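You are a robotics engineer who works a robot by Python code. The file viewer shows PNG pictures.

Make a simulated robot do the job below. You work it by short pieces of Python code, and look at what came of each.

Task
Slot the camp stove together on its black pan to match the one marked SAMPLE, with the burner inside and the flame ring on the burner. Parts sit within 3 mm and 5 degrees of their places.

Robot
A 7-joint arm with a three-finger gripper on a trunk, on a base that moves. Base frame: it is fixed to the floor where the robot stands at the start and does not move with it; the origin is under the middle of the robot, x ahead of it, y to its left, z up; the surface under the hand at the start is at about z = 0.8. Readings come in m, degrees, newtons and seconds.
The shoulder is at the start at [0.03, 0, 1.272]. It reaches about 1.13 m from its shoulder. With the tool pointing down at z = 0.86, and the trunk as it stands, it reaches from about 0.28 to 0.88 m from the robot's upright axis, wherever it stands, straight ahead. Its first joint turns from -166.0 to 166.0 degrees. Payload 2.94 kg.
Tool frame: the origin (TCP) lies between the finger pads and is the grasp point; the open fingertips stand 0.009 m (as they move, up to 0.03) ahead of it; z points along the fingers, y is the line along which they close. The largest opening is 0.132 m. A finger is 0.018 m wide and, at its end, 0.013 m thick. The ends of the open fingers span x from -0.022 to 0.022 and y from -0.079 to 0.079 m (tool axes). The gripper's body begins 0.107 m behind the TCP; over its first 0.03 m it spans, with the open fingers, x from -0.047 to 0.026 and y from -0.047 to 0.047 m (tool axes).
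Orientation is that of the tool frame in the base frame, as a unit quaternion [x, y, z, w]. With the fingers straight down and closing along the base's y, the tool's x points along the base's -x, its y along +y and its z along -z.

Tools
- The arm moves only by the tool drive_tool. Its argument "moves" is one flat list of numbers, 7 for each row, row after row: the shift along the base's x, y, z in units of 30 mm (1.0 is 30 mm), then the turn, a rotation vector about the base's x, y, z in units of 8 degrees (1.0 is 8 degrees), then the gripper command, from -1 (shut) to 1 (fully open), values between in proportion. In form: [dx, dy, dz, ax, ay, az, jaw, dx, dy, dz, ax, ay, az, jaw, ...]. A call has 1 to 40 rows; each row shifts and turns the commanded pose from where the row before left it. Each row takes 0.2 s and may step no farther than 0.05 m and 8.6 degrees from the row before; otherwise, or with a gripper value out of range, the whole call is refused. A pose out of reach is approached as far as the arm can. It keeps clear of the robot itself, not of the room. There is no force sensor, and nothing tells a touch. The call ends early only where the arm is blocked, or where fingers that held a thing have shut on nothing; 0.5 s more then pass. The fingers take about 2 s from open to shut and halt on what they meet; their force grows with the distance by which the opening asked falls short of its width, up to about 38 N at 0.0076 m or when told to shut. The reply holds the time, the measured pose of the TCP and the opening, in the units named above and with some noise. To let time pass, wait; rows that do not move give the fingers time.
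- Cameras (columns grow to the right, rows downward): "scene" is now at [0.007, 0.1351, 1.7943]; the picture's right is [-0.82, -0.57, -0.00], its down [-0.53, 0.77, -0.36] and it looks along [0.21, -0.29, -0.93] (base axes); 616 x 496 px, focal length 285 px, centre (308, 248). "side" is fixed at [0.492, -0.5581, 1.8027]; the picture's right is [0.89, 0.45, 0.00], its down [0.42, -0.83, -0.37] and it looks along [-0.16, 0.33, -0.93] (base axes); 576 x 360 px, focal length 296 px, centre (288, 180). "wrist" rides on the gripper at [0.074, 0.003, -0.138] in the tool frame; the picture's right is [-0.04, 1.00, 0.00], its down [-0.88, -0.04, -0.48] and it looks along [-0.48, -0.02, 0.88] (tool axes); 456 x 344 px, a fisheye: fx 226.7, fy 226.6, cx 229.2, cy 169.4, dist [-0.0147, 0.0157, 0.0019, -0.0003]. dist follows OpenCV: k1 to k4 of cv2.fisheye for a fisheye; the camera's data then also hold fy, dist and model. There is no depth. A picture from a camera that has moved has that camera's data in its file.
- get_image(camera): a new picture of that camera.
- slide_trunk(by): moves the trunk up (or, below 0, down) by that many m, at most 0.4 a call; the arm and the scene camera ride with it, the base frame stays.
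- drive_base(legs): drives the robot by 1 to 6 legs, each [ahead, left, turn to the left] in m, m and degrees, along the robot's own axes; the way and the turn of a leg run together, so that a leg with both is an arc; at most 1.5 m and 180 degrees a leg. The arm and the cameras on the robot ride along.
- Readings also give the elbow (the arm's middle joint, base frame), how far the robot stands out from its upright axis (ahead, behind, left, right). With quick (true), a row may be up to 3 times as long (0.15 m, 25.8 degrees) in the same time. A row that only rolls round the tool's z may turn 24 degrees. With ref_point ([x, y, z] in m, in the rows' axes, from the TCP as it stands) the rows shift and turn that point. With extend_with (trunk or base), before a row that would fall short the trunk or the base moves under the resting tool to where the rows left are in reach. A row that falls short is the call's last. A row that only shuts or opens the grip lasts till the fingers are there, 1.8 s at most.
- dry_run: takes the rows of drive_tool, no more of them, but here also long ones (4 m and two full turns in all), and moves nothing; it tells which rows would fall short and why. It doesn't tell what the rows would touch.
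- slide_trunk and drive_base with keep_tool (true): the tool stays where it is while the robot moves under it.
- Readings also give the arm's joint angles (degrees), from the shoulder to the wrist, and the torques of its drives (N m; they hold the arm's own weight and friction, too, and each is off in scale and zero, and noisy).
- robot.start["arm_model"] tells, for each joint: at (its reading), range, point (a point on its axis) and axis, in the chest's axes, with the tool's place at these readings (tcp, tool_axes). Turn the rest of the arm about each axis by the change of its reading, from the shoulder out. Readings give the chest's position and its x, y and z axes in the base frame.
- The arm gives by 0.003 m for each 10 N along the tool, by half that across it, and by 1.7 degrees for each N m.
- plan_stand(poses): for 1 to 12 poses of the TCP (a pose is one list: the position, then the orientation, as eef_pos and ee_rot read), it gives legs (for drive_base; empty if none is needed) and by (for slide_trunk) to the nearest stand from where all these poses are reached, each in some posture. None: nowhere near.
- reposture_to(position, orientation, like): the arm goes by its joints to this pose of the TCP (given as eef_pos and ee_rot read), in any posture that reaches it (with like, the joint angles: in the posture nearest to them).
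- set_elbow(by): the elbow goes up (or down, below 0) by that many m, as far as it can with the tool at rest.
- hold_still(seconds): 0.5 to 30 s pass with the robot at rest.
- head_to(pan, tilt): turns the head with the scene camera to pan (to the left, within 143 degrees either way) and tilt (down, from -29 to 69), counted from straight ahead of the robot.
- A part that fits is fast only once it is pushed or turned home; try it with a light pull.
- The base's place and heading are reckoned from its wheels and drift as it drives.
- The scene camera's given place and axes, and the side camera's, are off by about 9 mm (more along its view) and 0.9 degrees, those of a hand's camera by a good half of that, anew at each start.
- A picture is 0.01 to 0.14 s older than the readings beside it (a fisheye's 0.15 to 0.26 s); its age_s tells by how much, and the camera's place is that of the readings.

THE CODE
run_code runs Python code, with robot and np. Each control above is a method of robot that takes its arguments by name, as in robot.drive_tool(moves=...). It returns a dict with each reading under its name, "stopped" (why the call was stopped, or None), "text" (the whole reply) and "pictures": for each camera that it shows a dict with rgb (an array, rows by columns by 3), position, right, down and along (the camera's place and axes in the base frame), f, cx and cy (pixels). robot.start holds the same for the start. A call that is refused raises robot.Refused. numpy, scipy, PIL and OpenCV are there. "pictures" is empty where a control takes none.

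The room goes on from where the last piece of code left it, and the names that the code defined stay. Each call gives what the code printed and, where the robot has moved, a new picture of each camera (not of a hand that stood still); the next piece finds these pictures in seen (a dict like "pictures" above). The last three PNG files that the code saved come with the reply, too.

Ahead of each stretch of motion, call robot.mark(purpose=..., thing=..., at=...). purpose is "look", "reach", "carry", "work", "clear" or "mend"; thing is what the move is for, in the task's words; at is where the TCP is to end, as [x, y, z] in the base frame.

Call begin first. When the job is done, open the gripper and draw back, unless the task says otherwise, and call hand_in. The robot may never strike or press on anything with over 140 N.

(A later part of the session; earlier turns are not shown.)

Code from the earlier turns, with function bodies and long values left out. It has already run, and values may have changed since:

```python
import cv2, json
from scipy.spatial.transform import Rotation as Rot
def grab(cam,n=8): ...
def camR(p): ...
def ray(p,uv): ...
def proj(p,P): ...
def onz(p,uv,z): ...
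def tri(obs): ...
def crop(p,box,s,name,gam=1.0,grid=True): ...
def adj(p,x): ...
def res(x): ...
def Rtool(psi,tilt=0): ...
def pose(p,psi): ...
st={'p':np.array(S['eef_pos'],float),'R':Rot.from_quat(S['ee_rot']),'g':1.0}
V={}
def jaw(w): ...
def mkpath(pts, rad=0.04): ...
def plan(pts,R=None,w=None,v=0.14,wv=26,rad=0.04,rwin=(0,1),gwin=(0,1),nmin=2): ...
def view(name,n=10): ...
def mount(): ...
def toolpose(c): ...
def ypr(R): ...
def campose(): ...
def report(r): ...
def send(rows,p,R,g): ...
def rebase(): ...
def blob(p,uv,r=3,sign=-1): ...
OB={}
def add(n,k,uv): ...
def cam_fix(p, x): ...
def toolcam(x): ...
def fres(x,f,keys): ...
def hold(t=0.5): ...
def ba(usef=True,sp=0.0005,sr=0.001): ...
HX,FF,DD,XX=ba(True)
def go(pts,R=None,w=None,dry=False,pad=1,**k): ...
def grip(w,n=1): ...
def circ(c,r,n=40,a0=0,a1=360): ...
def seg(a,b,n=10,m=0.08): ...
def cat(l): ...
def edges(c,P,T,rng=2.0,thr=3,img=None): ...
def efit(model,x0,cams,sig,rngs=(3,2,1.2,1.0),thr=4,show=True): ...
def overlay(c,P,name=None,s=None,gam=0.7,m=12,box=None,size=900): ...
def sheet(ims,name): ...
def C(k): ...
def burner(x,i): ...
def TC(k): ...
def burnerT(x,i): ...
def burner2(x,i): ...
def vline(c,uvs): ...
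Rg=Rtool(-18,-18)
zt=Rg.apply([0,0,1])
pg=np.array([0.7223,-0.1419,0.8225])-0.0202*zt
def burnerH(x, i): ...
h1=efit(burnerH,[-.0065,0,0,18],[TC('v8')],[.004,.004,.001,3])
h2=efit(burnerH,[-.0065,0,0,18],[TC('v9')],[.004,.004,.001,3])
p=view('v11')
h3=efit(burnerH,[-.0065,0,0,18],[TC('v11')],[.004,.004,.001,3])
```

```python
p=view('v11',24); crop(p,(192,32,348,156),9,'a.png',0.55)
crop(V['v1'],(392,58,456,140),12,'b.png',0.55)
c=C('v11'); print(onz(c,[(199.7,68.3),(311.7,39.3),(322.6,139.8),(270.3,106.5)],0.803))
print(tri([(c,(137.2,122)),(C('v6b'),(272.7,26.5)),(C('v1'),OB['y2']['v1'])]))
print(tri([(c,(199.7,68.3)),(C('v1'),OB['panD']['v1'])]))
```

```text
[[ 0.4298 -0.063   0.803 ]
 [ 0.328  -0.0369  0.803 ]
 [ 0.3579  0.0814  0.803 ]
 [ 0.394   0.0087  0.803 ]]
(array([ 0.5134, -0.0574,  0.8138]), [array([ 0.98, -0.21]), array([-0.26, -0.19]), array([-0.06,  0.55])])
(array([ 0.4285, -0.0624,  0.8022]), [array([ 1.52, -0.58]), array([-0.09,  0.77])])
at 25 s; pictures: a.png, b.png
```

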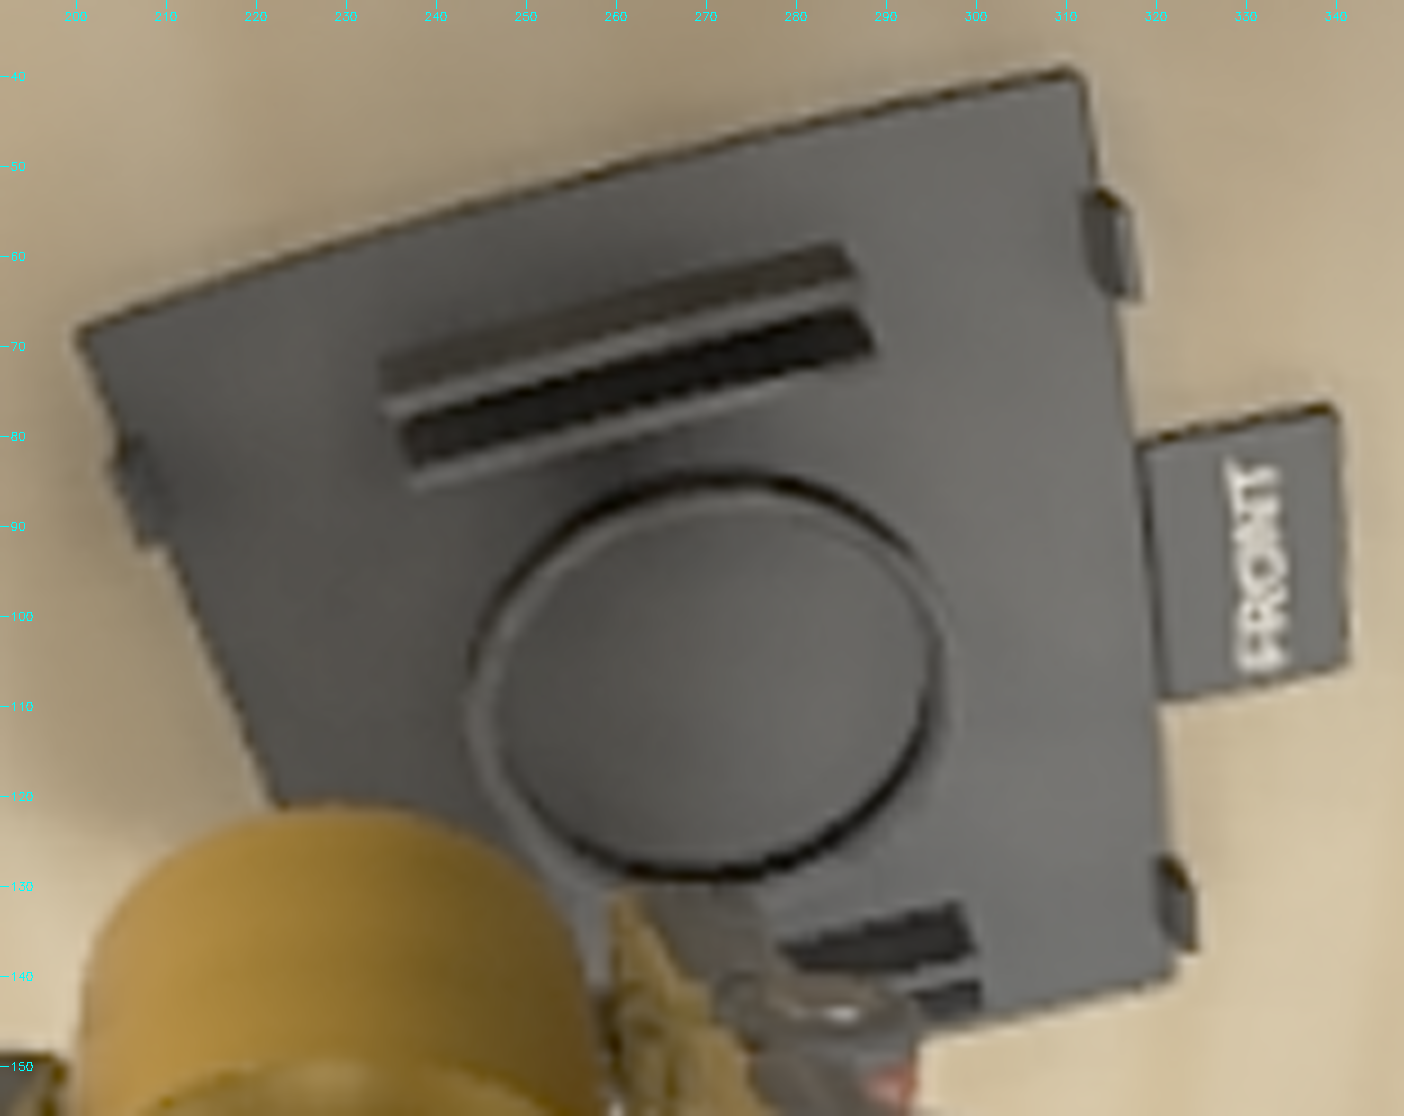

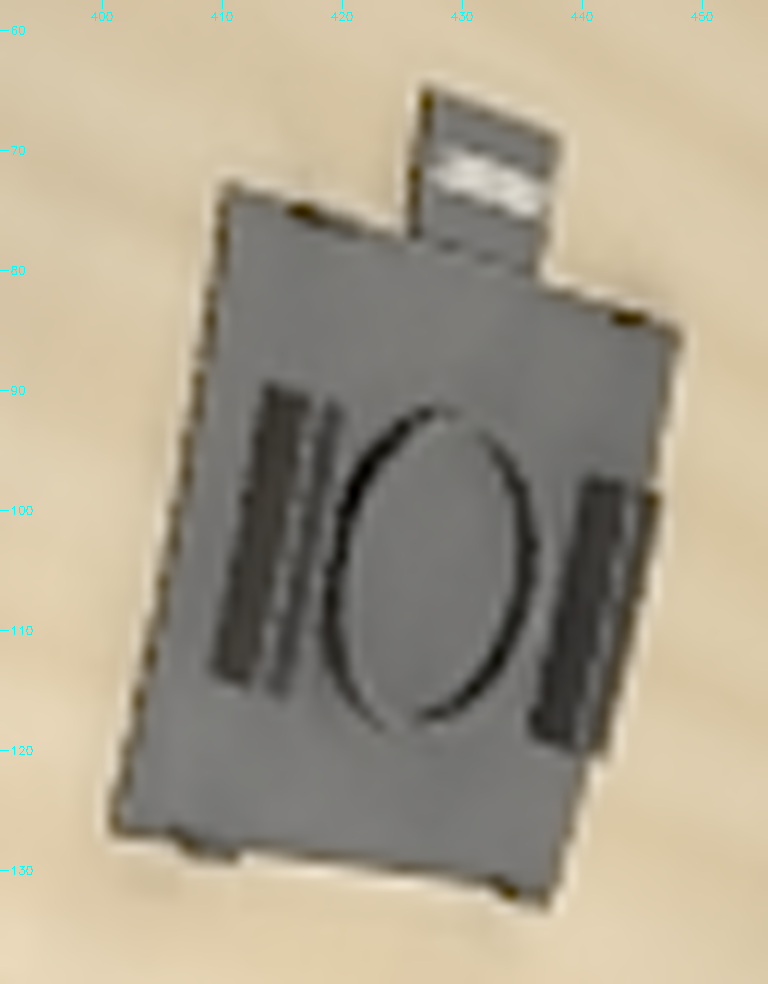

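```python
def tipz(w): return -0.03436+np.sqrt(0.0643**2-(w/2-0.0178)**2)
def boxpts(lo,hi,n=5):
    g=np.meshgrid(*[np.linspace(a,b,n) for a,b in zip(lo,hi)]); return np.stack([a.ravel() for a in g],1)
def hull(m,c,P,grow=2):
    uv=proj(c,P); h=cv2.convexHull(np.round(uv).astype(np.int32)); cv2.fillConvexPoly(m,h,1); cv2.polylines(m,[h],True,1,2*grow+1)
def handmask(w,extra=()):
    c=toolcam(HX); m=np.zeros((344,456),np.uint8); tz=tipz(w)
    for sg,xr in((-1,.0105),(1,.0235)):
        hull(m,c,boxpts((-xr,sg*(w/2),tz-0.025),(xr,sg*(w/2+.014),tz)),1)
        hull(m,c,boxpts((-xr,sg*(w/2),tz-0.09),(xr,sg*(w/2+.018),tz-0.022)),1)
        hull(m,c,np.vstack([boxpts((-xr,sg*(w/2),tz-0.09),(xr,sg*(w/2+.018),tz-0.075)),boxpts((-xr,sg*0.02,-0.115),(xr,sg*.045,-0.105))]),2)
    m[297:]=1
    for P in extra: hull(m,c,P)
    return m>0
def CM(k,extra=(),wextra=()):
    c=C(k); m=handmask(V[k]['w'],extra).astype(np.uint8)
    for P in wextra: hull(m,c,P)
    c['mask']=m>0; return c
def place(x,PT):
    Rp=Rot.from_euler('z',x[3],degrees=True); return Rp.apply(PT[0])+x[:3],Rp.apply(PT[1])
def panlocal(a,b,ri,hr,ta=0.0245,tb=0.0175):
    return cat([seg((-a,-b,-.001),(a,-b,-.001),24),seg((-a,b,0),(a,b,0),24),seg((a,-.035,0),(a,.035,0),14),seg((a,-b,0),(a,-.052,0),3,.2),seg((a,b,0),(a,.056,0),2,.3),
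      seg((-a,-b,0),(-a,-.052,0),3,.2),seg((-a,b,0),(-a,.056,0),2,.3),seg((-a,-.035,0),(-a,-.02,0),5),seg((-a,.036,0),(-a,.02,0),5),
      seg((-a-ta,-tb,0),(-a-ta,tb,0),8),seg((-a,-tb,-.001),(-a-ta,-tb,-.001),5,.2),seg((-a,tb,0),(-a-ta,tb,0),5,.2),
      circ((0,0,0),ri,12,50,135),circ((0,0,hr),ri,12,50,135)])
def panm(x,i): return place(x,panlocal(*x[4:10]))
bh=burnerH(h3,0)[0]; bP=Rot.from_euler('y',h3[3],degrees=True).apply(np.vstack([circ((0,0,.008),.024)[0],circ((0,0,.0415),.024)[0]]))+h3[:3]
c=CM('v11',[bP])
xp=efit(panm,[.394,.009,.803,-14.4,.0525,.061,.025,.004,.0245,.0175],[c],[.005,.005,.0005,2,.002,.002,.002,.002,.003,.003])
overlay(c,panm(xp,0)[0],'a.png',gam=0.55)
Rb=Rtool(75.5,-17.8); bot=np.array([-.0058,0,0])+Rot.from_euler('y',17.5,degrees=True).apply([0,0,.0415]); print(bot)
tgt=np.array([xp[0],xp[1],0.803])-Rb.apply(bot); print(tgt)
rebase(); go([tgt+[0,0,0.04],tgt+[0,0,0.014]],Rb,v=0.05,dry=True)
```

```text
fit [  0.3943   0.0097   0.803  -14.328    0.0528   0.062    0.0257   0.0001   0.0251   0.0182] 
  sd [0.0001 0.0003 0.0005 0.0842 0.0002 0.0002 0.0002 0.0004 0.0002 0.0001] n [82] med px 0.09
[0.0067 0.     0.0396]
[0.3928 0.0041 0.8427]
8 every row is in reach
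at 25 s; pictures: scene, wrist, side, a.png
```

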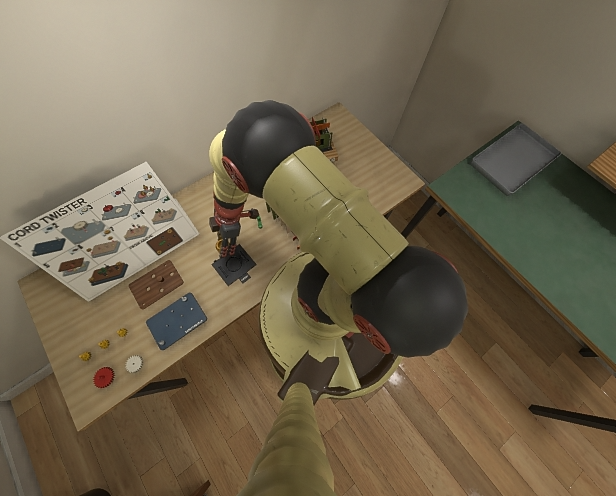

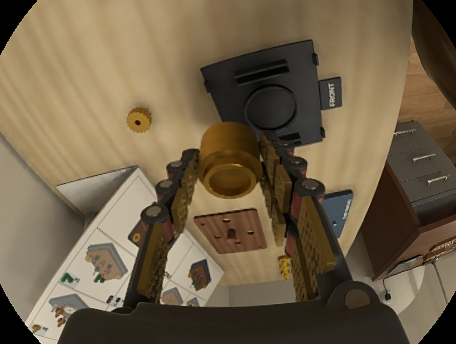

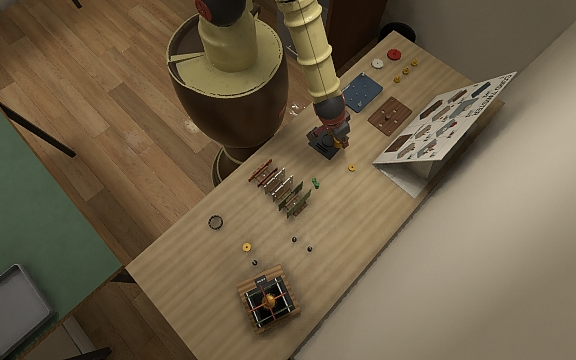

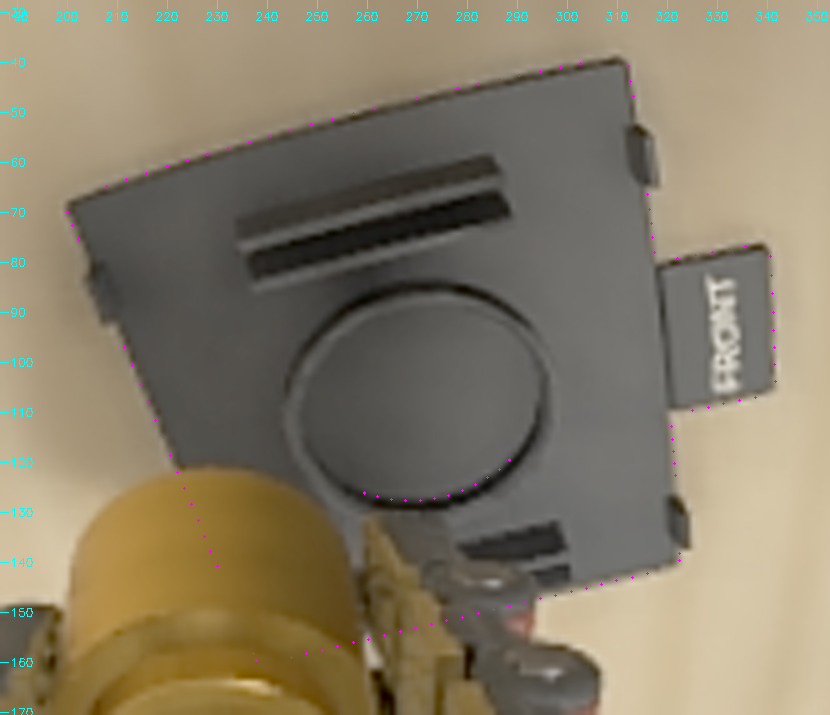

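```python
tgt=tgt+[0,-0.0004,0]
robot.mark(purpose='carry',thing='burner',at=[float(a) for a in tgt])
go([tgt+[0,0,0.04],tgt+[0,0,0.014]],Rb,v=0.05,pad=2)
view('v12',16); h4=efit(burnerH,[-.0065,0,0,18],[TC('v12')],[.004,.004,.001,3])
def panlocal(a,b,ri,ro,ta=0.025,tb=0.018,th=.002):
    return cat([seg((-a,-b,-th),(a,-b,-th),24),seg((-a,b,0),(a,b,0),24),seg((a,-.033,0),(a,.035,0),14),seg((a,-b,0),(a,-.052,0),3,.2),seg((a,b,0),(a,.058,0),1,.5),
      seg((-a,-b,0),(-a,-.052,0),3,.2),seg((-a,b,0),(-a,.058,0),1,.5),seg((-a,-.033,0),(-a,-.02,0),5),seg((-a,.036,0),(-a,.02,0),5),
      seg((-a-ta,-tb,0),(-a-ta,tb,0),8),seg((-a,-tb,-th),(-a-ta,-tb,-th),5,.2),seg((-a,tb,0),(-a-ta,tb,0),5,.2),
      circ((0,0,0),ri,12,50,135),circ((0,0,0),ro,12,-130,-45)])
cs=[CM('v11',[bP]),CM('v12',[bP])]
xp=efit(panm,[.394,.009,.803,-14.4,.0528,.0617,.0257,.028,.025,.018],cs,[.005,.005,.003,2,.002,.002,.002,.002,.003,.003])
for c in cs: x1=efit(panm,xp,[c],[.005,.005,.003,2]+[1e-6]*6)
overlay(cs[1],panm(x1,0)[0],'a.png',gam=0.55,size=1200);
```

```text
t 26.5 stop None eef [0.3924, 0.0045, 0.8548] tool [0.3922 0.0053 0.8544] [ 75.71 -17.8    0.15] err mm [-0.6  1.6 -2.4] rot err [0.04 0.14 0.25] w 0.0476 chest [0.0021, 0.0008, 1.2701]
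   q [12.5, -16.4, 96.4, 79.5, 43.4, 26.5, -128.5] tau [0.31, -14.86, -19.84, -4.97, 0.3, 0.48, -0.09]
fit [-0.0058 -0.      0.0001 17.4935] 
  sd [0.0001 0.0001 0.0002 0.2004] n [73] med px 0.11
fit [  0.3917  -0.0026   0.8234 -14.3856   0.0475   0.0555   0.0229   0.0245   0.0228   0.016 ] 
  sd [0.0001 0.0005 0.0008 0.0713 0.0002 0.0003 0.0002 0.0002 0.0002 0.0001] n [87, 49] med px 0.13
fit [  0.3919  -0.0025   0.8231 -14.3799   0.0475   0.0555   0.0229   0.0245   0.0228   0.016 ] 
  sd [0.0001 0.0001 0.0002 0.0729 0.     0.     0.     0.     0.     0.    ] n [87] med px 0.1
fit [  0.3906  -0.0029   0.8249 -14.1885   0.0475   0.0555   0.0229   0.0245   0.0228   0.016 ] 
  sd [0.0001 0.0001 0.0002 0.0952 0.     0.     0.     0.     0.     0.    ] n [47] med px 0.13
at 27 s; pictures: scene, wrist, side, a.png
```

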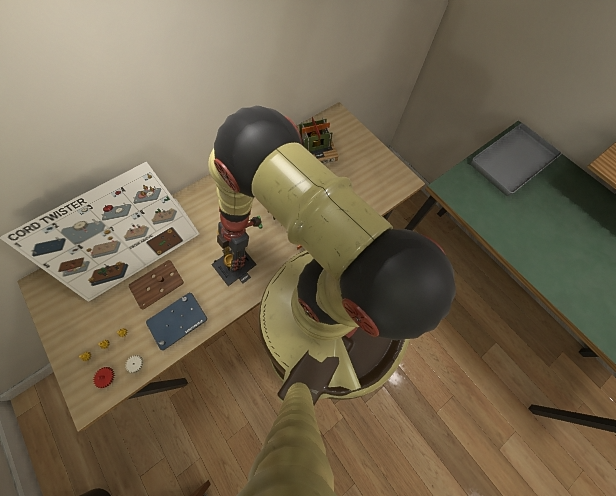

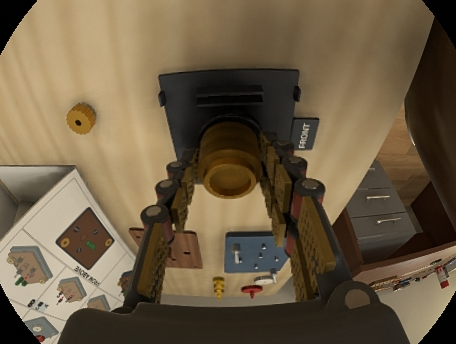

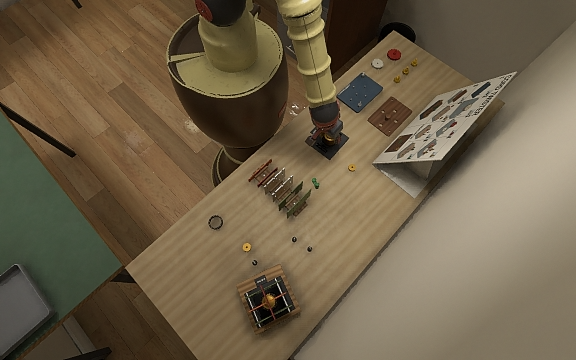

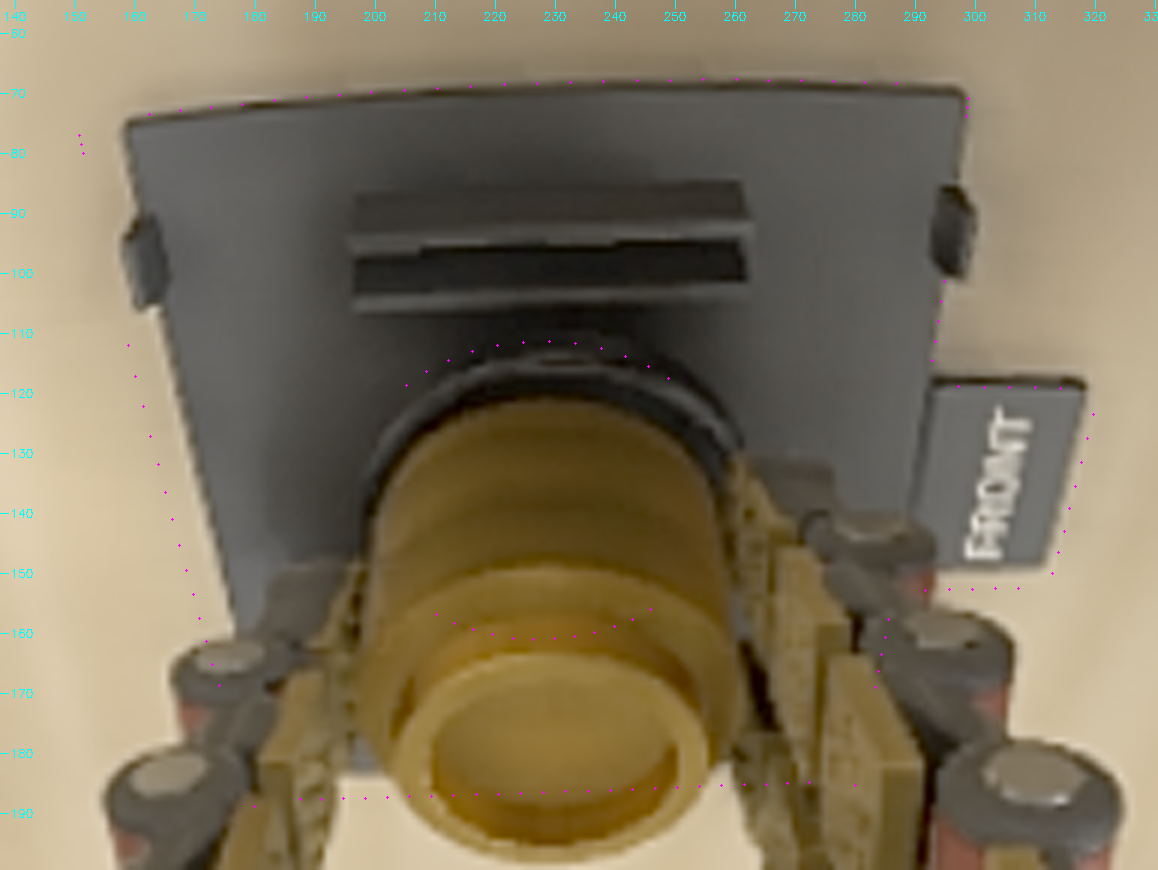

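```python
x0=[.394,.009,.803,-14.4,.0528,.0617,.0257,.028,.025,.018]
xp=efit(panm,x0,[cs[0]],[.005,.005,1e-5,2,.002,.002,.002,.002,.003,.003])
print(onz(cs[1],[(158,75),(298.3,70),(318.7,118.5),(311.7,148.5)],0.803)); print(onz(cs[0],[(199.7,68.8),(311.7,40),(340.2,77.3),(341.5,105)],0.803))
x1=efit(panm,xp,[cs[1]],[.005,.005,.003,2]+[1e-6]*6,rngs=(5,3,2,1.2,1),thr=8)
overlay(cs[1],panm(x1,0)[0],'a.png',gam=0.55,size=1200)
tp,tR=toolpose(V['v12']); print('burner bottom',tp+tR.apply(bot),'diff',x1[:3]-(tp+tR.apply(bot)))
```

```text
fit [  0.3943   0.0099   0.803  -14.3516   0.0528   0.0618   0.0256   0.0272   0.0251   0.0179] 
  sd [0.0001 0.0001 0.     0.0848 0.0001 0.0001 0.0002 0.0001 0.0002 0.0001] n [88] med px 0.09
[[ 0.4271 -0.0612  0.803 ]
 [ 0.3264 -0.0356  0.803 ]
 [ 0.3131  0.0128  0.803 ]
 [ 0.321   0.0462  0.803 ]]
[[ 0.4301 -0.0625  0.803 ]
 [ 0.3283 -0.0363  0.803 ]
 [ 0.3149  0.0123  0.803 ]
 [ 0.323   0.0451  0.803 ]]
fit [  0.392    0.0118   0.8023 -14.2891   0.0528   0.0618   0.0256   0.0272   0.0251   0.0179] 
  sd [0.0001 0.0001 0.0002 0.0837 0.     0.     0.     0.     0.     0.    ] n [62] med px 0.11
burner bottom [0.3936 0.0109 0.8146] diff [-0.0016  0.0009 -0.0124]
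at 27 s; pictures: a.png
```

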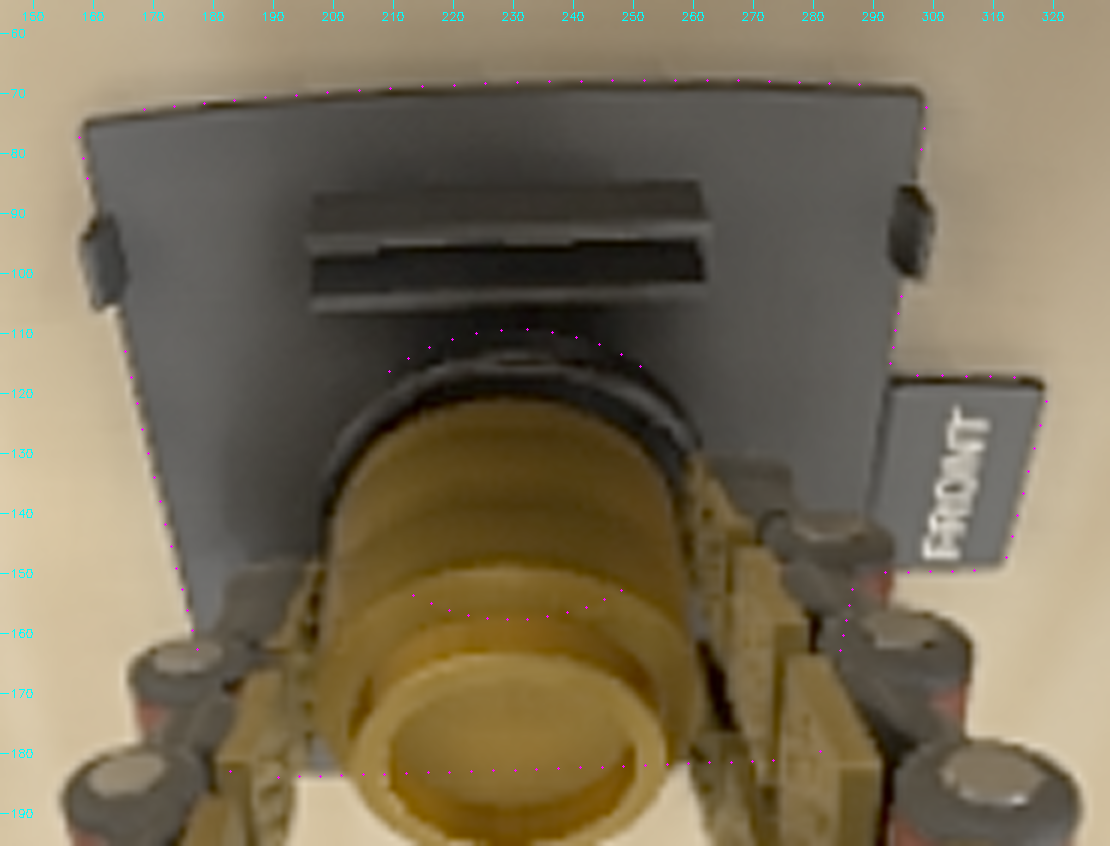

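```python
def rel(d,dpsi=0,dR=None,**k):
    R=Rot.from_euler('z',dpsi,degrees=True)*st['R'] if dR is None else dR*st['R']
    pts=[st['p']+np.array(a) for a in np.atleast_2d(d)]
    return go(pts,R,**k)
rel([-0.0015,0.0007,-0.0055],v=0.02,pad=2)
view('v13',12); c=CM('v13',[bP]); x1=efit(panm,x1,[c],[.005,.005,.003,2]+[1e-6]*6,rngs=(4,2,1.2,1),thr=8)
tp,tR=toolpose(V['v13']); print('burner bottom',tp+tR.apply(bot),'diff',x1[:3]-(tp+tR.apply(bot)))
overlay(c,panm(x1,0)[0],'a.png',gam=0.55,size=1200);
```

```text
t 27.4 stop None eef [0.391, 0.0052, 0.8493] tool [0.3919 0.0045 0.8495] [ 75.65 -17.8    0.2 ] err mm [ 0.6  0.1 -1.7] rot err [0.04 0.19 0.21] w 0.0476 chest [0.0018, 0.0005, 1.2701]
   q [12.5, -15.4, 96.4, 79.4, 44.7, 25.8, -129.8] tau [0.43, -13.45, -19.07, -4.85, 0.2, 0.82, -0.04]
fit [  0.3934   0.0104   0.8017 -14.2805   0.0528   0.0618   0.0256   0.0272   0.0251   0.0179] 
  sd [0.0001 0.0001 0.0001 0.0773 0.     0.     0.     0.     0.     0.    ] n [61] med px 0.1
burner bottom [0.3932 0.0101 0.8098] diff [ 0.0002  0.0003 -0.0081]
at 27 s; pictures: scene, wrist, side, a.png
```

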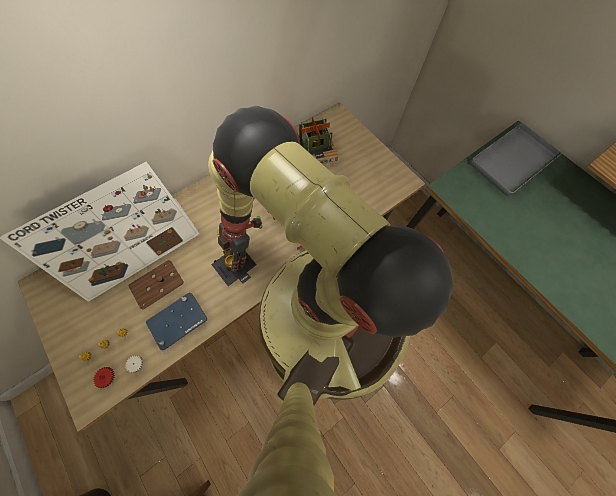

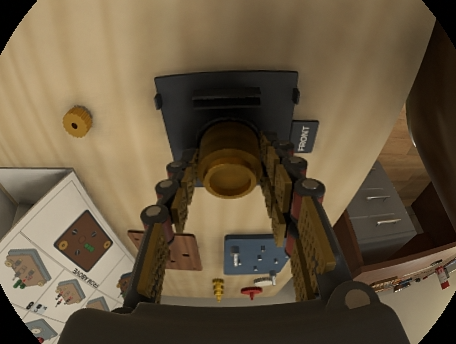

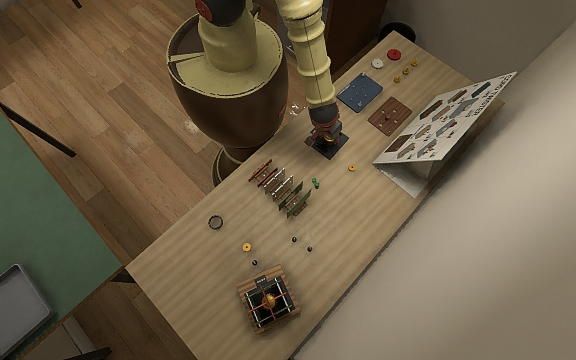

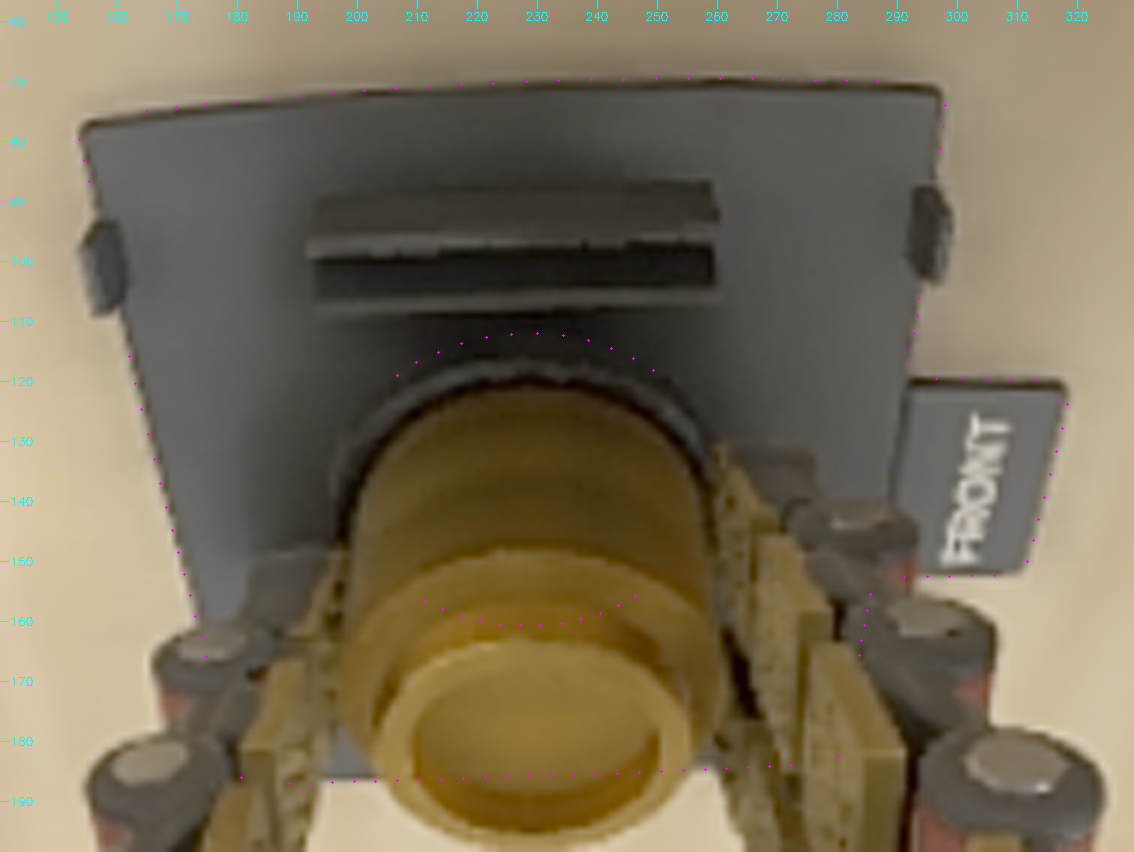

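```python
rel([0.0001,0.0002,-0.0083],v=0.015,pad=2)
view('v14',12); c=CM('v14',[bP]); x1=efit(panm,x1,[c],[.005,.005,.003,2]+[1e-6]*6,rngs=(4,2,1.2,1),thr=8)
h4=efit(burnerH,[-.0065,0,0,18],[TC('v14')],[.004,.004,.001,3])
tp,tR=toolpose(V['v14']); print('burner bottom',tp+tR.apply(bot),'diff',x1[:3]-(tp+tR.apply(bot)))
overlay(c,panm(x1,0)[0],'a.png',gam=0.55,size=1200);
```

```text
t 28.5 stop None eef [0.3907, 0.005, 0.8427] tool [0.391  0.0048 0.843 ] [ 75.56 -17.64   0.46] err mm [-0.4  0.2  0.1] rot err [-0.04  0.46  0.2 ] w 0.0476 chest [0.0021, 0.0008, 1.2695]
   q [12.4, -13.3, 95.8, 78.8, 45.4, 25.3, -130.4] tau [-0.15, -13.48, -18.0, -5.11, 0.43, -0.04, -0.23]
fit [  0.3923   0.0111   0.801  -14.1548   0.0528   0.0618   0.0256   0.0272   0.0251   0.0179] 
  sd [0.0001 0.0001 0.0001 0.0759 0.     0.     0.     0.     0.     0.    ] n [60] med px 0.1
fit [-0.0017  0.0002 -0.0064 13.2027] 
  sd [0.0002 0.0001 0.0003 0.2203] n [62] med px 0.23
burner bottom [0.3921 0.0104 0.8033] diff [ 0.0002  0.0007 -0.0023]
at 29 s; pictures: scene, wrist, side, a.png
```

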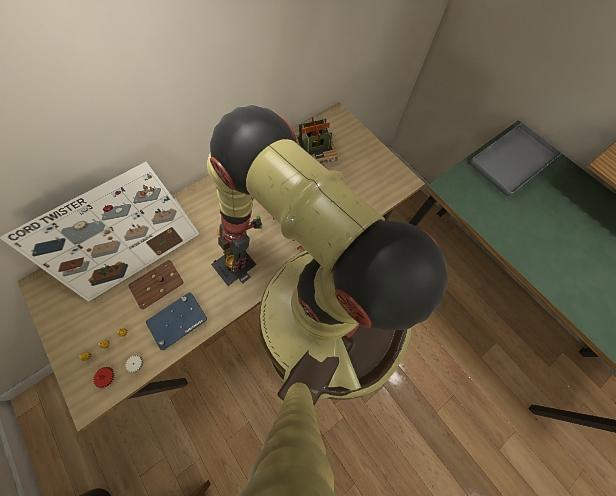

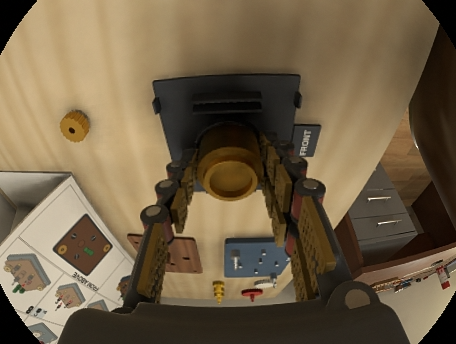

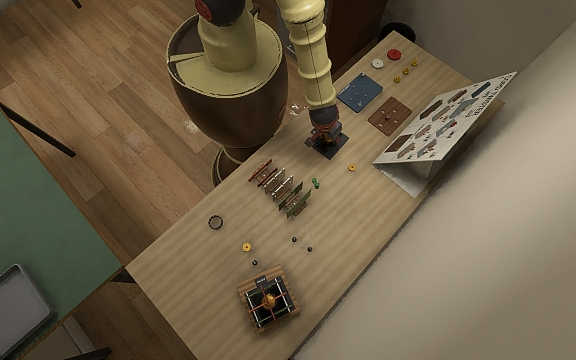

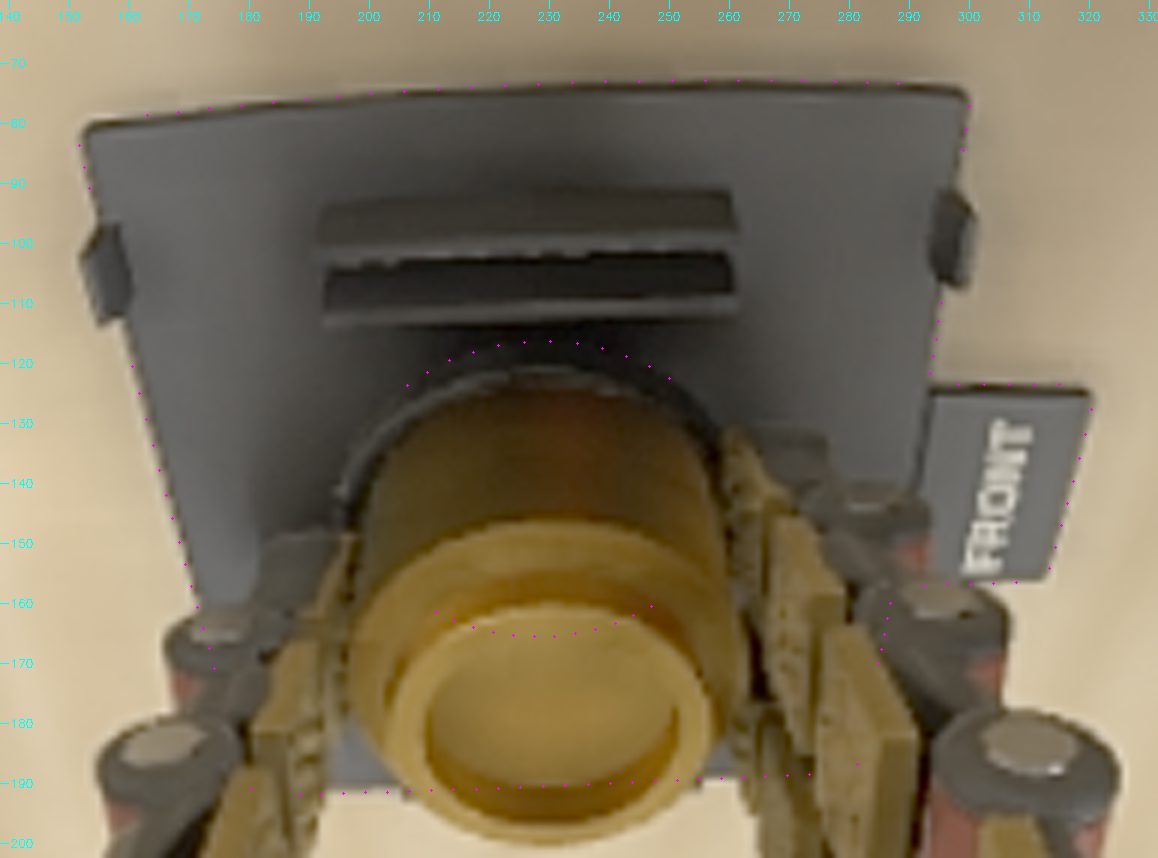

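```python
def burnerF(x,i,k=1.017):
    # top centre x[:3], tilt x[3], shoulder depth x[4]
    l=[circ((0,0,0),.0185*k),circ((0,0,0),.0147*k,20,70,290),circ((0,0,x[4]),.0236*k,20,-60,60)]
    P,T=cat(l); Rb=Rot.from_euler('y',x[3],degrees=True); return Rb.apply(P)+x[:3],Rb.apply(T)
f0=efit(burnerF,[-.007,0,0.002,17.8,.0085],[TC('v13')],[.004,.004,.004,3,.003])
f1=efit(burnerF,[-.0045,0,-0.002,12,f0[4]],[TC('v14')],[.004,.004,.004,5,1e-5],rngs=(4,3,2,1))
for k,f in (('v13',f0),('v14',f1)):
    tp,tR=toolpose(V[k]); b=f[:3]+Rot.from_euler('y',f[3],degrees=True).apply([0,0,.0422]); print(k,tp+tR.apply(b))
sheet([overlay(TC('v13'),burnerF(f0,0)[0],box=(185,105,275,205),s=8,gam=0.45),overlay(TC('v14'),burnerF(f1,0)[0],box=(185,105,275,205),s=8,gam=0.45)],'a.png')
sc14=grab('scene',12); crop(sc14,(208,238,258,288),16,'b.png',0.6);
```

```text
fit [-0.0079 -0.      0.0035 16.7554  0.0092] 
  sd [0.0003 0.0001 0.0005 0.3705 0.0002] n [74] med px 0.12
fit [-0.0055  0.0004 -0.0001 10.5688  0.0092] 
  sd [0.0002 0.0001 0.0004 0.4215 0.    ] n [76] med px 0.2
v13 [0.3941 0.0136 0.8064]
v14 [0.3929 0.0151 0.8029]
at 29 s; pictures: a.png, b.png
```

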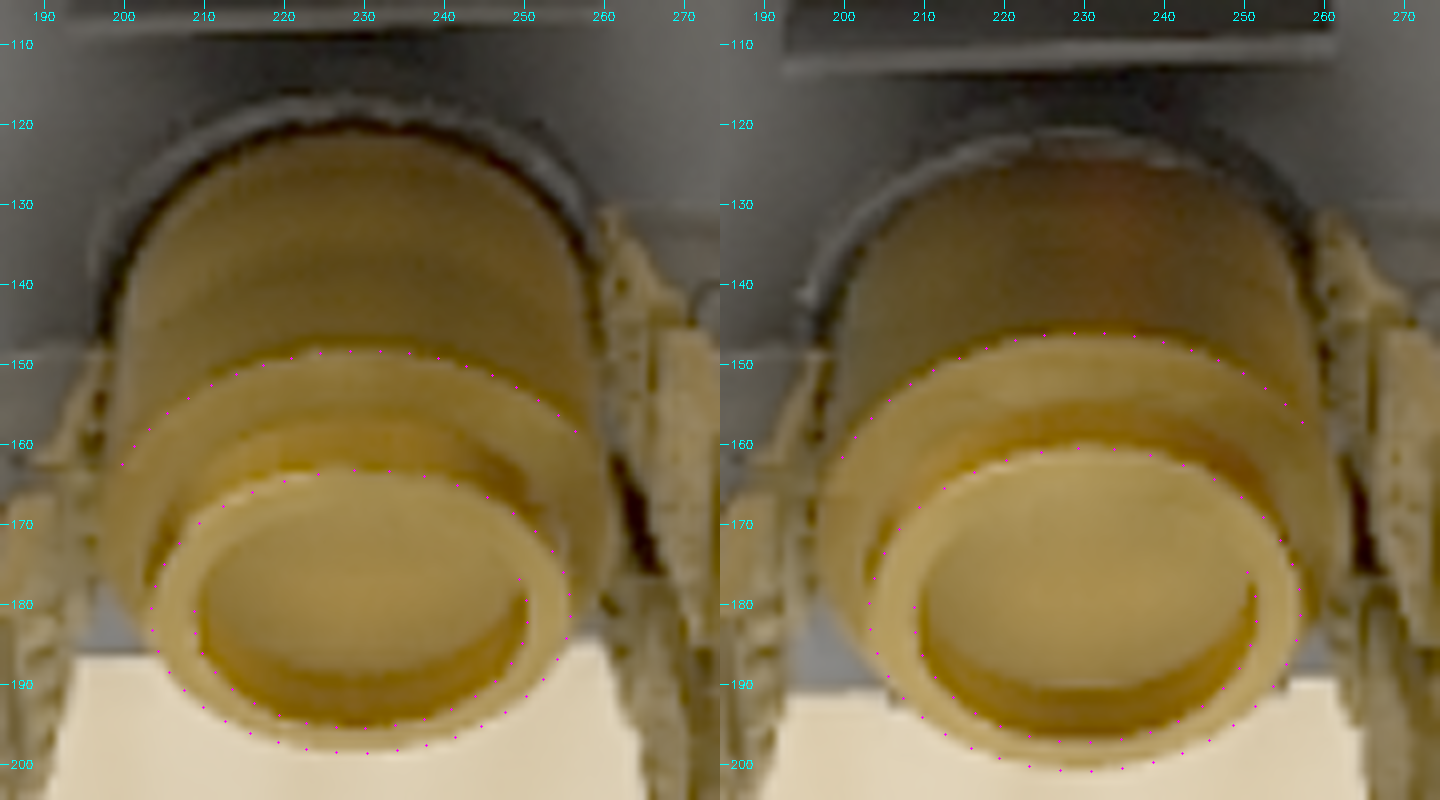

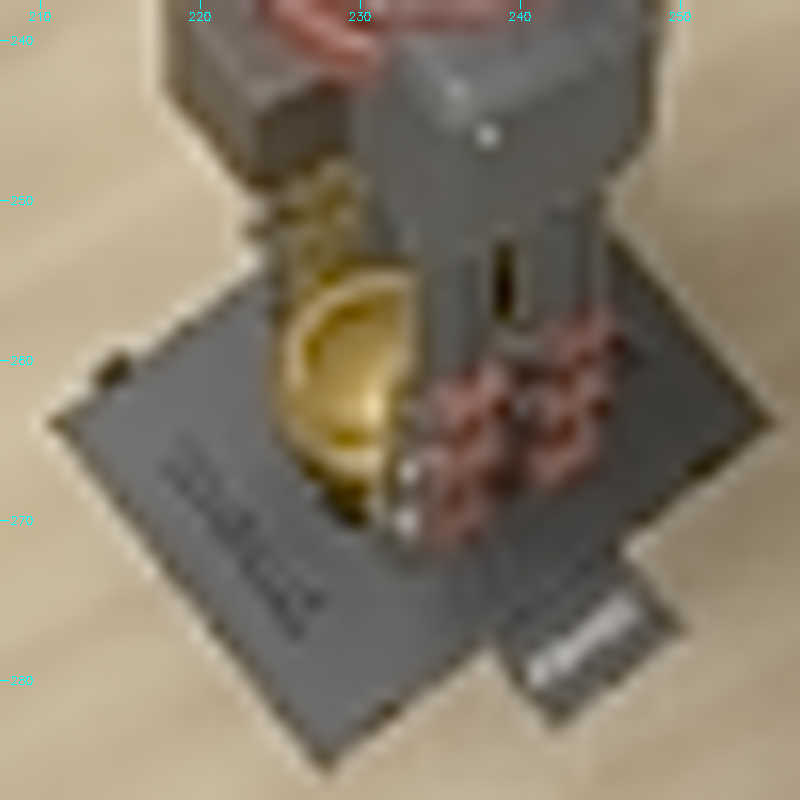

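```python
def rows_through(poses,g=None):
    p,R=st['p'].copy(),st['R']; rows=[]; g0=st['g'] if g is None else g
    for q in poses:
        rows.append(np.r_[(q[0]-p)/0.03,np.degrees((q[1]*R.inv()).as_rotvec())/8,q[2] if len(q)>2 else g0]); p,R=np.array(q[0]),q[1]
    return np.array(rows),p,R,rows[-1][6]
bt=f1[:3]+Rot.from_euler('y',f1[3],degrees=True).apply([0,0,.0422])
B0=st['p']+st['R'].apply(bt); u=np.array([np.cos(np.radians(75.5)),np.sin(np.radians(75.5)),0])
ps=[]
for a,z,t in [(-.001,.001,-17.8),(-.0028,.0015,-17.8),(-.0035,.0015,-17),(-.0035,.001,-14.5),(-.0035,0,-12),(-.0035,-.001,-11.3),(-.0035,-.0014,-11.3),(-.0035,-.0014,-11.3),(-.0035,-.0014,-11.3)]:
    R_=Rtool(75.5,t); ps.append((B0+a*u+[0,0,z]-R_.apply(bt),R_))
robot.mark(purpose='mend',thing='burner',at=[float(a) for a in ps[-1][0]])
send(*rows_through(ps))
view('v15',12); c=CM('v15',[bP]); x1=efit(panm,x1,[c],[.005,.005,.003,2]+[1e-6]*6,rngs=(4,2,1.2,1),thr=8)
f2=efit(burnerF,f1,[TC('v15')],[.004,.004,.004,5,1e-5],rngs=(4,3,2,1))
tp,tR=toolpose(V['v15']); b=f2[:3]+Rot.from_euler('y',f2[3],degrees=True).apply([0,0,.0422]); print(tp+tR.apply(b),tp+tR.apply(f2[:3]))
overlay(TC('v15'),burnerF(f2,0)[0],'a.png',box=(145,60,325,215),s=7,gam=0.5);
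```

```text
t 30.4 stop None eef [0.39, 0.0073, 0.8424] tool [0.3915 0.0065 0.8432] [ 75.45 -11.39   0.39] err mm [-0.2  0.8  0.7] rot err [0.19 0.35 0.03] w 0.0476 chest [0.0024, 0.0008, 1.2717]
   q [7.5, -9.3, 89.1, 83.6, 37.6, 19.0, -118.9] tau [1.11, -12.56, -16.15, -2.92, -0.14, 0.17, -0.07]
fit [  0.393    0.0103   0.8031 -14.2493   0.0528   0.0618   0.0256   0.0272   0.0251   0.0179] 
  sd [0.0001 0.0001 0.0001 0.0813 0.     0.     0.     0.     0.     0.    ] n [67] med px 0.1
fit [-0.0046  0.     -0.0015  9.6202  0.0092] 
  sd [0.0002 0.0001 0.0004 0.4867 0.    ] n [76] med px 0.21
[0.3926 0.0119 0.8034] [0.3926 0.0106 0.8456]
at 30 s; pictures: scene, wrist, side, a.png
```

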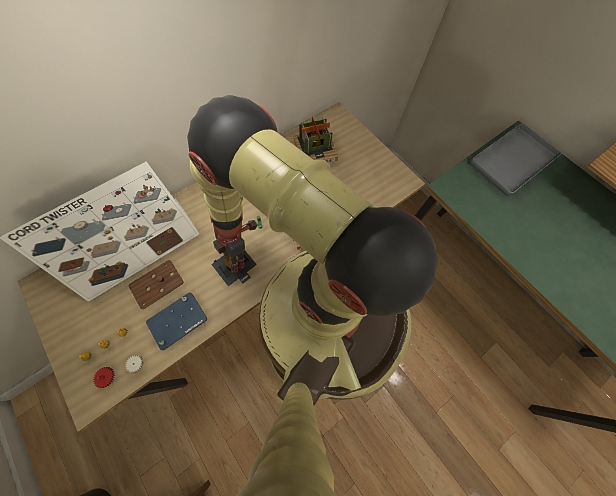

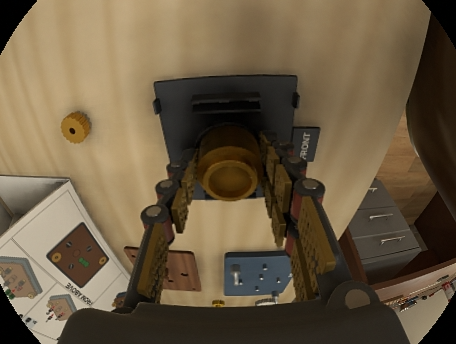

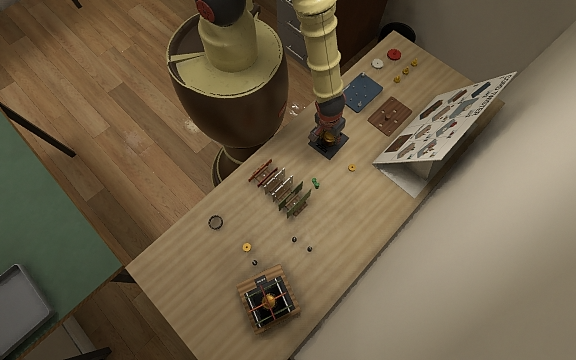

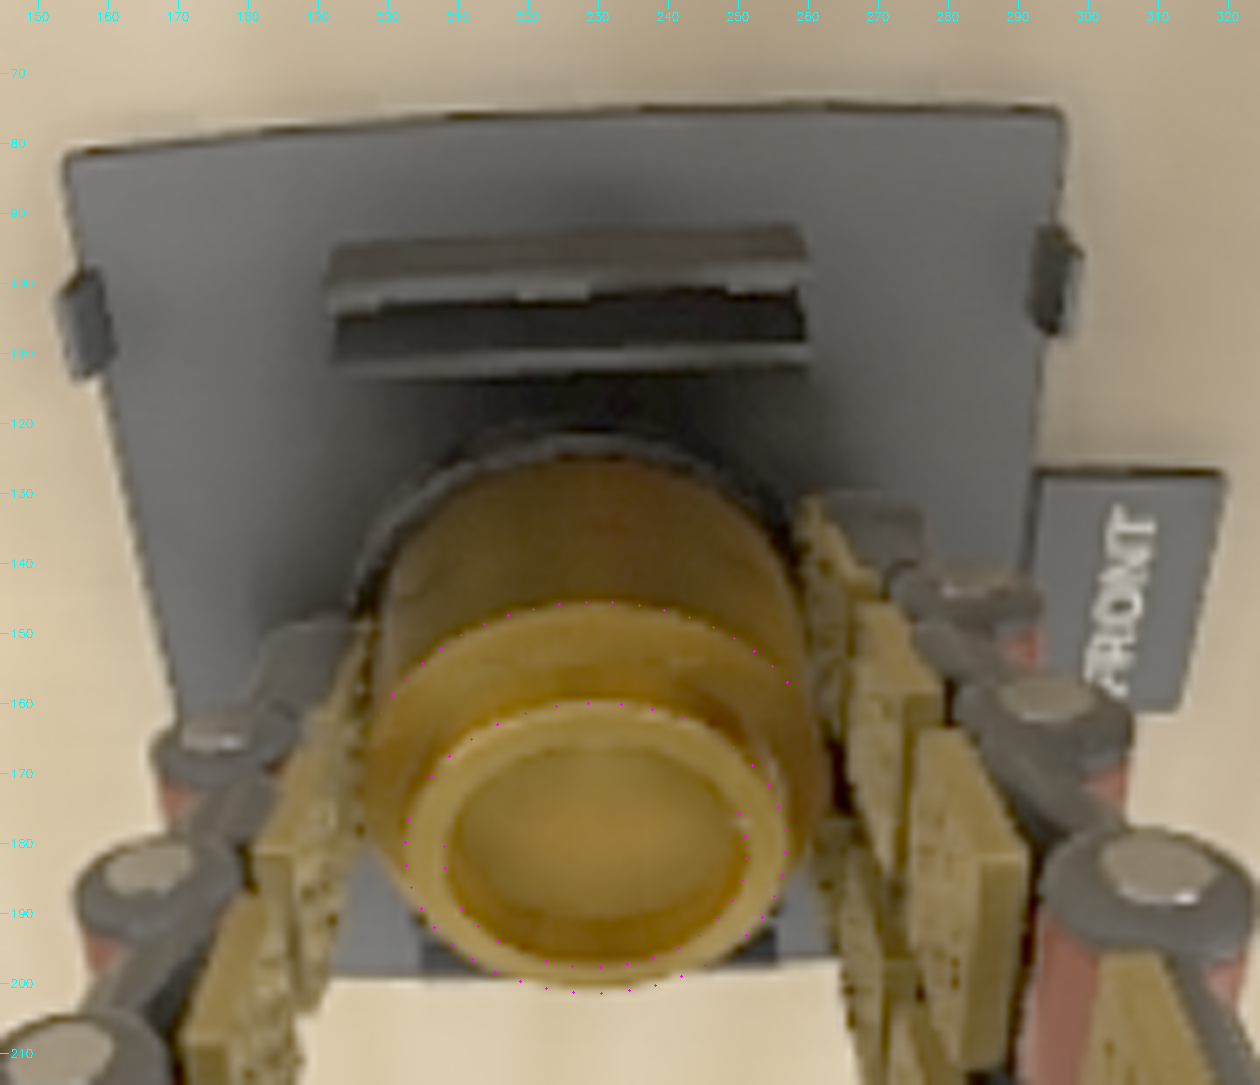

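```python
robot.mark(purpose='clear',thing='burner',at=[0.385,-0.005,0.915])
grip(0.066)
go([st['p']+[0,0,0.04],(0.385,-0.005,0.915)],Rtool(74,0),v=0.08,rwin=(0.3,1),pad=2)
view('v16',16); c=CM('v16',wextra=[np.vstack([circ((.393,.0105,.803),.024)[0],circ((.393,.0105,.845),.021)[0],circ((.393,.0105,.836),.024)[0]])])
x1=efit(panm,x1,[c],[.005,.005,.003,2]+[1e-6]*6,rngs=(4,2,1.2,1),thr=8)
def burnerW(x,i,k=1.017,az=-105): return cat([circ(x[:3],.0185*k),circ(x[:3],.0147*k,20,az+70,az+290),circ((x[0],x[1],x[2]-.0092),.024,20,az-60,az+60)])
xw=efit(burnerW,[x1[0],x1[1],x1[2]+.042],[C('v16')],[.004]*3)
overlay(c,np.vstack([panm(x1,0)[0],burnerW(xw,0)[0]]),'a.png',gam=0.55,size=1200)
sheet([crop(V['v0'],(236,102,276,142),14,None,.6),crop(V['v1'],(130,0,170,42),14,None,.6),crop(sc14,(342,192,368,218),22,None,.6)],'b.png')
print(tri([(C('v0'),(256,122.5)),(C('v1'),(149.5,20))]))
```

```text
t 31.4 stop None eef [0.39, 0.0068, 0.8392] tool [0.3923 0.006  0.8391] [ 75.48 -11.26   0.37] err mm [ 0.6  0.3 -3.4] rot err [0.05 0.36 0.05] w 0.0659 chest [0.0045, 0.0004, 1.2704]
   q [7.5, -9.0, 89.3, 83.3, 37.7, 18.8, -119.0] tau [1.03, -15.61, -18.56, -4.2, 0.14, 0.26, -0.16]
t 33.6 stop None eef [0.3843, -0.0025, 0.9121] tool [ 0.3841 -0.0034  0.9111] [74.3   0.11  0.3 ] err mm [-0.9  1.6 -3.9] rot err [-0.02  0.31  0.3 ] w 0.0659 chest [0.0045, 0.0008, 1.2705]
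   q [0.7, -4.6, 65.5, 103.1, 0.3, 16.0, -75.3] tau [1.14, -16.3, -18.0, -4.15, 0.03, 0.01, -0.17]
fit [  0.3915   0.0098   0.8009 -14.494    0.0528   0.0618   0.0256   0.0272   0.0251   0.0179] 
  sd [0.0001 0.0001 0.0003 0.1199 0.     0.     0.     0.     0.     0.    ] n [84] med px 0.2
fit [0.3908 0.0094 0.8456] 
  sd [0.0001 0.0002 0.0006] n [73] med px 0.22
(array([ 0.1727, -0.4509,  0.8076]), [array([ 0.49, -0.35]), array([-0.45,  0.57])])
at 34 s; pictures: scene, wrist, side, a.png, b.png
```

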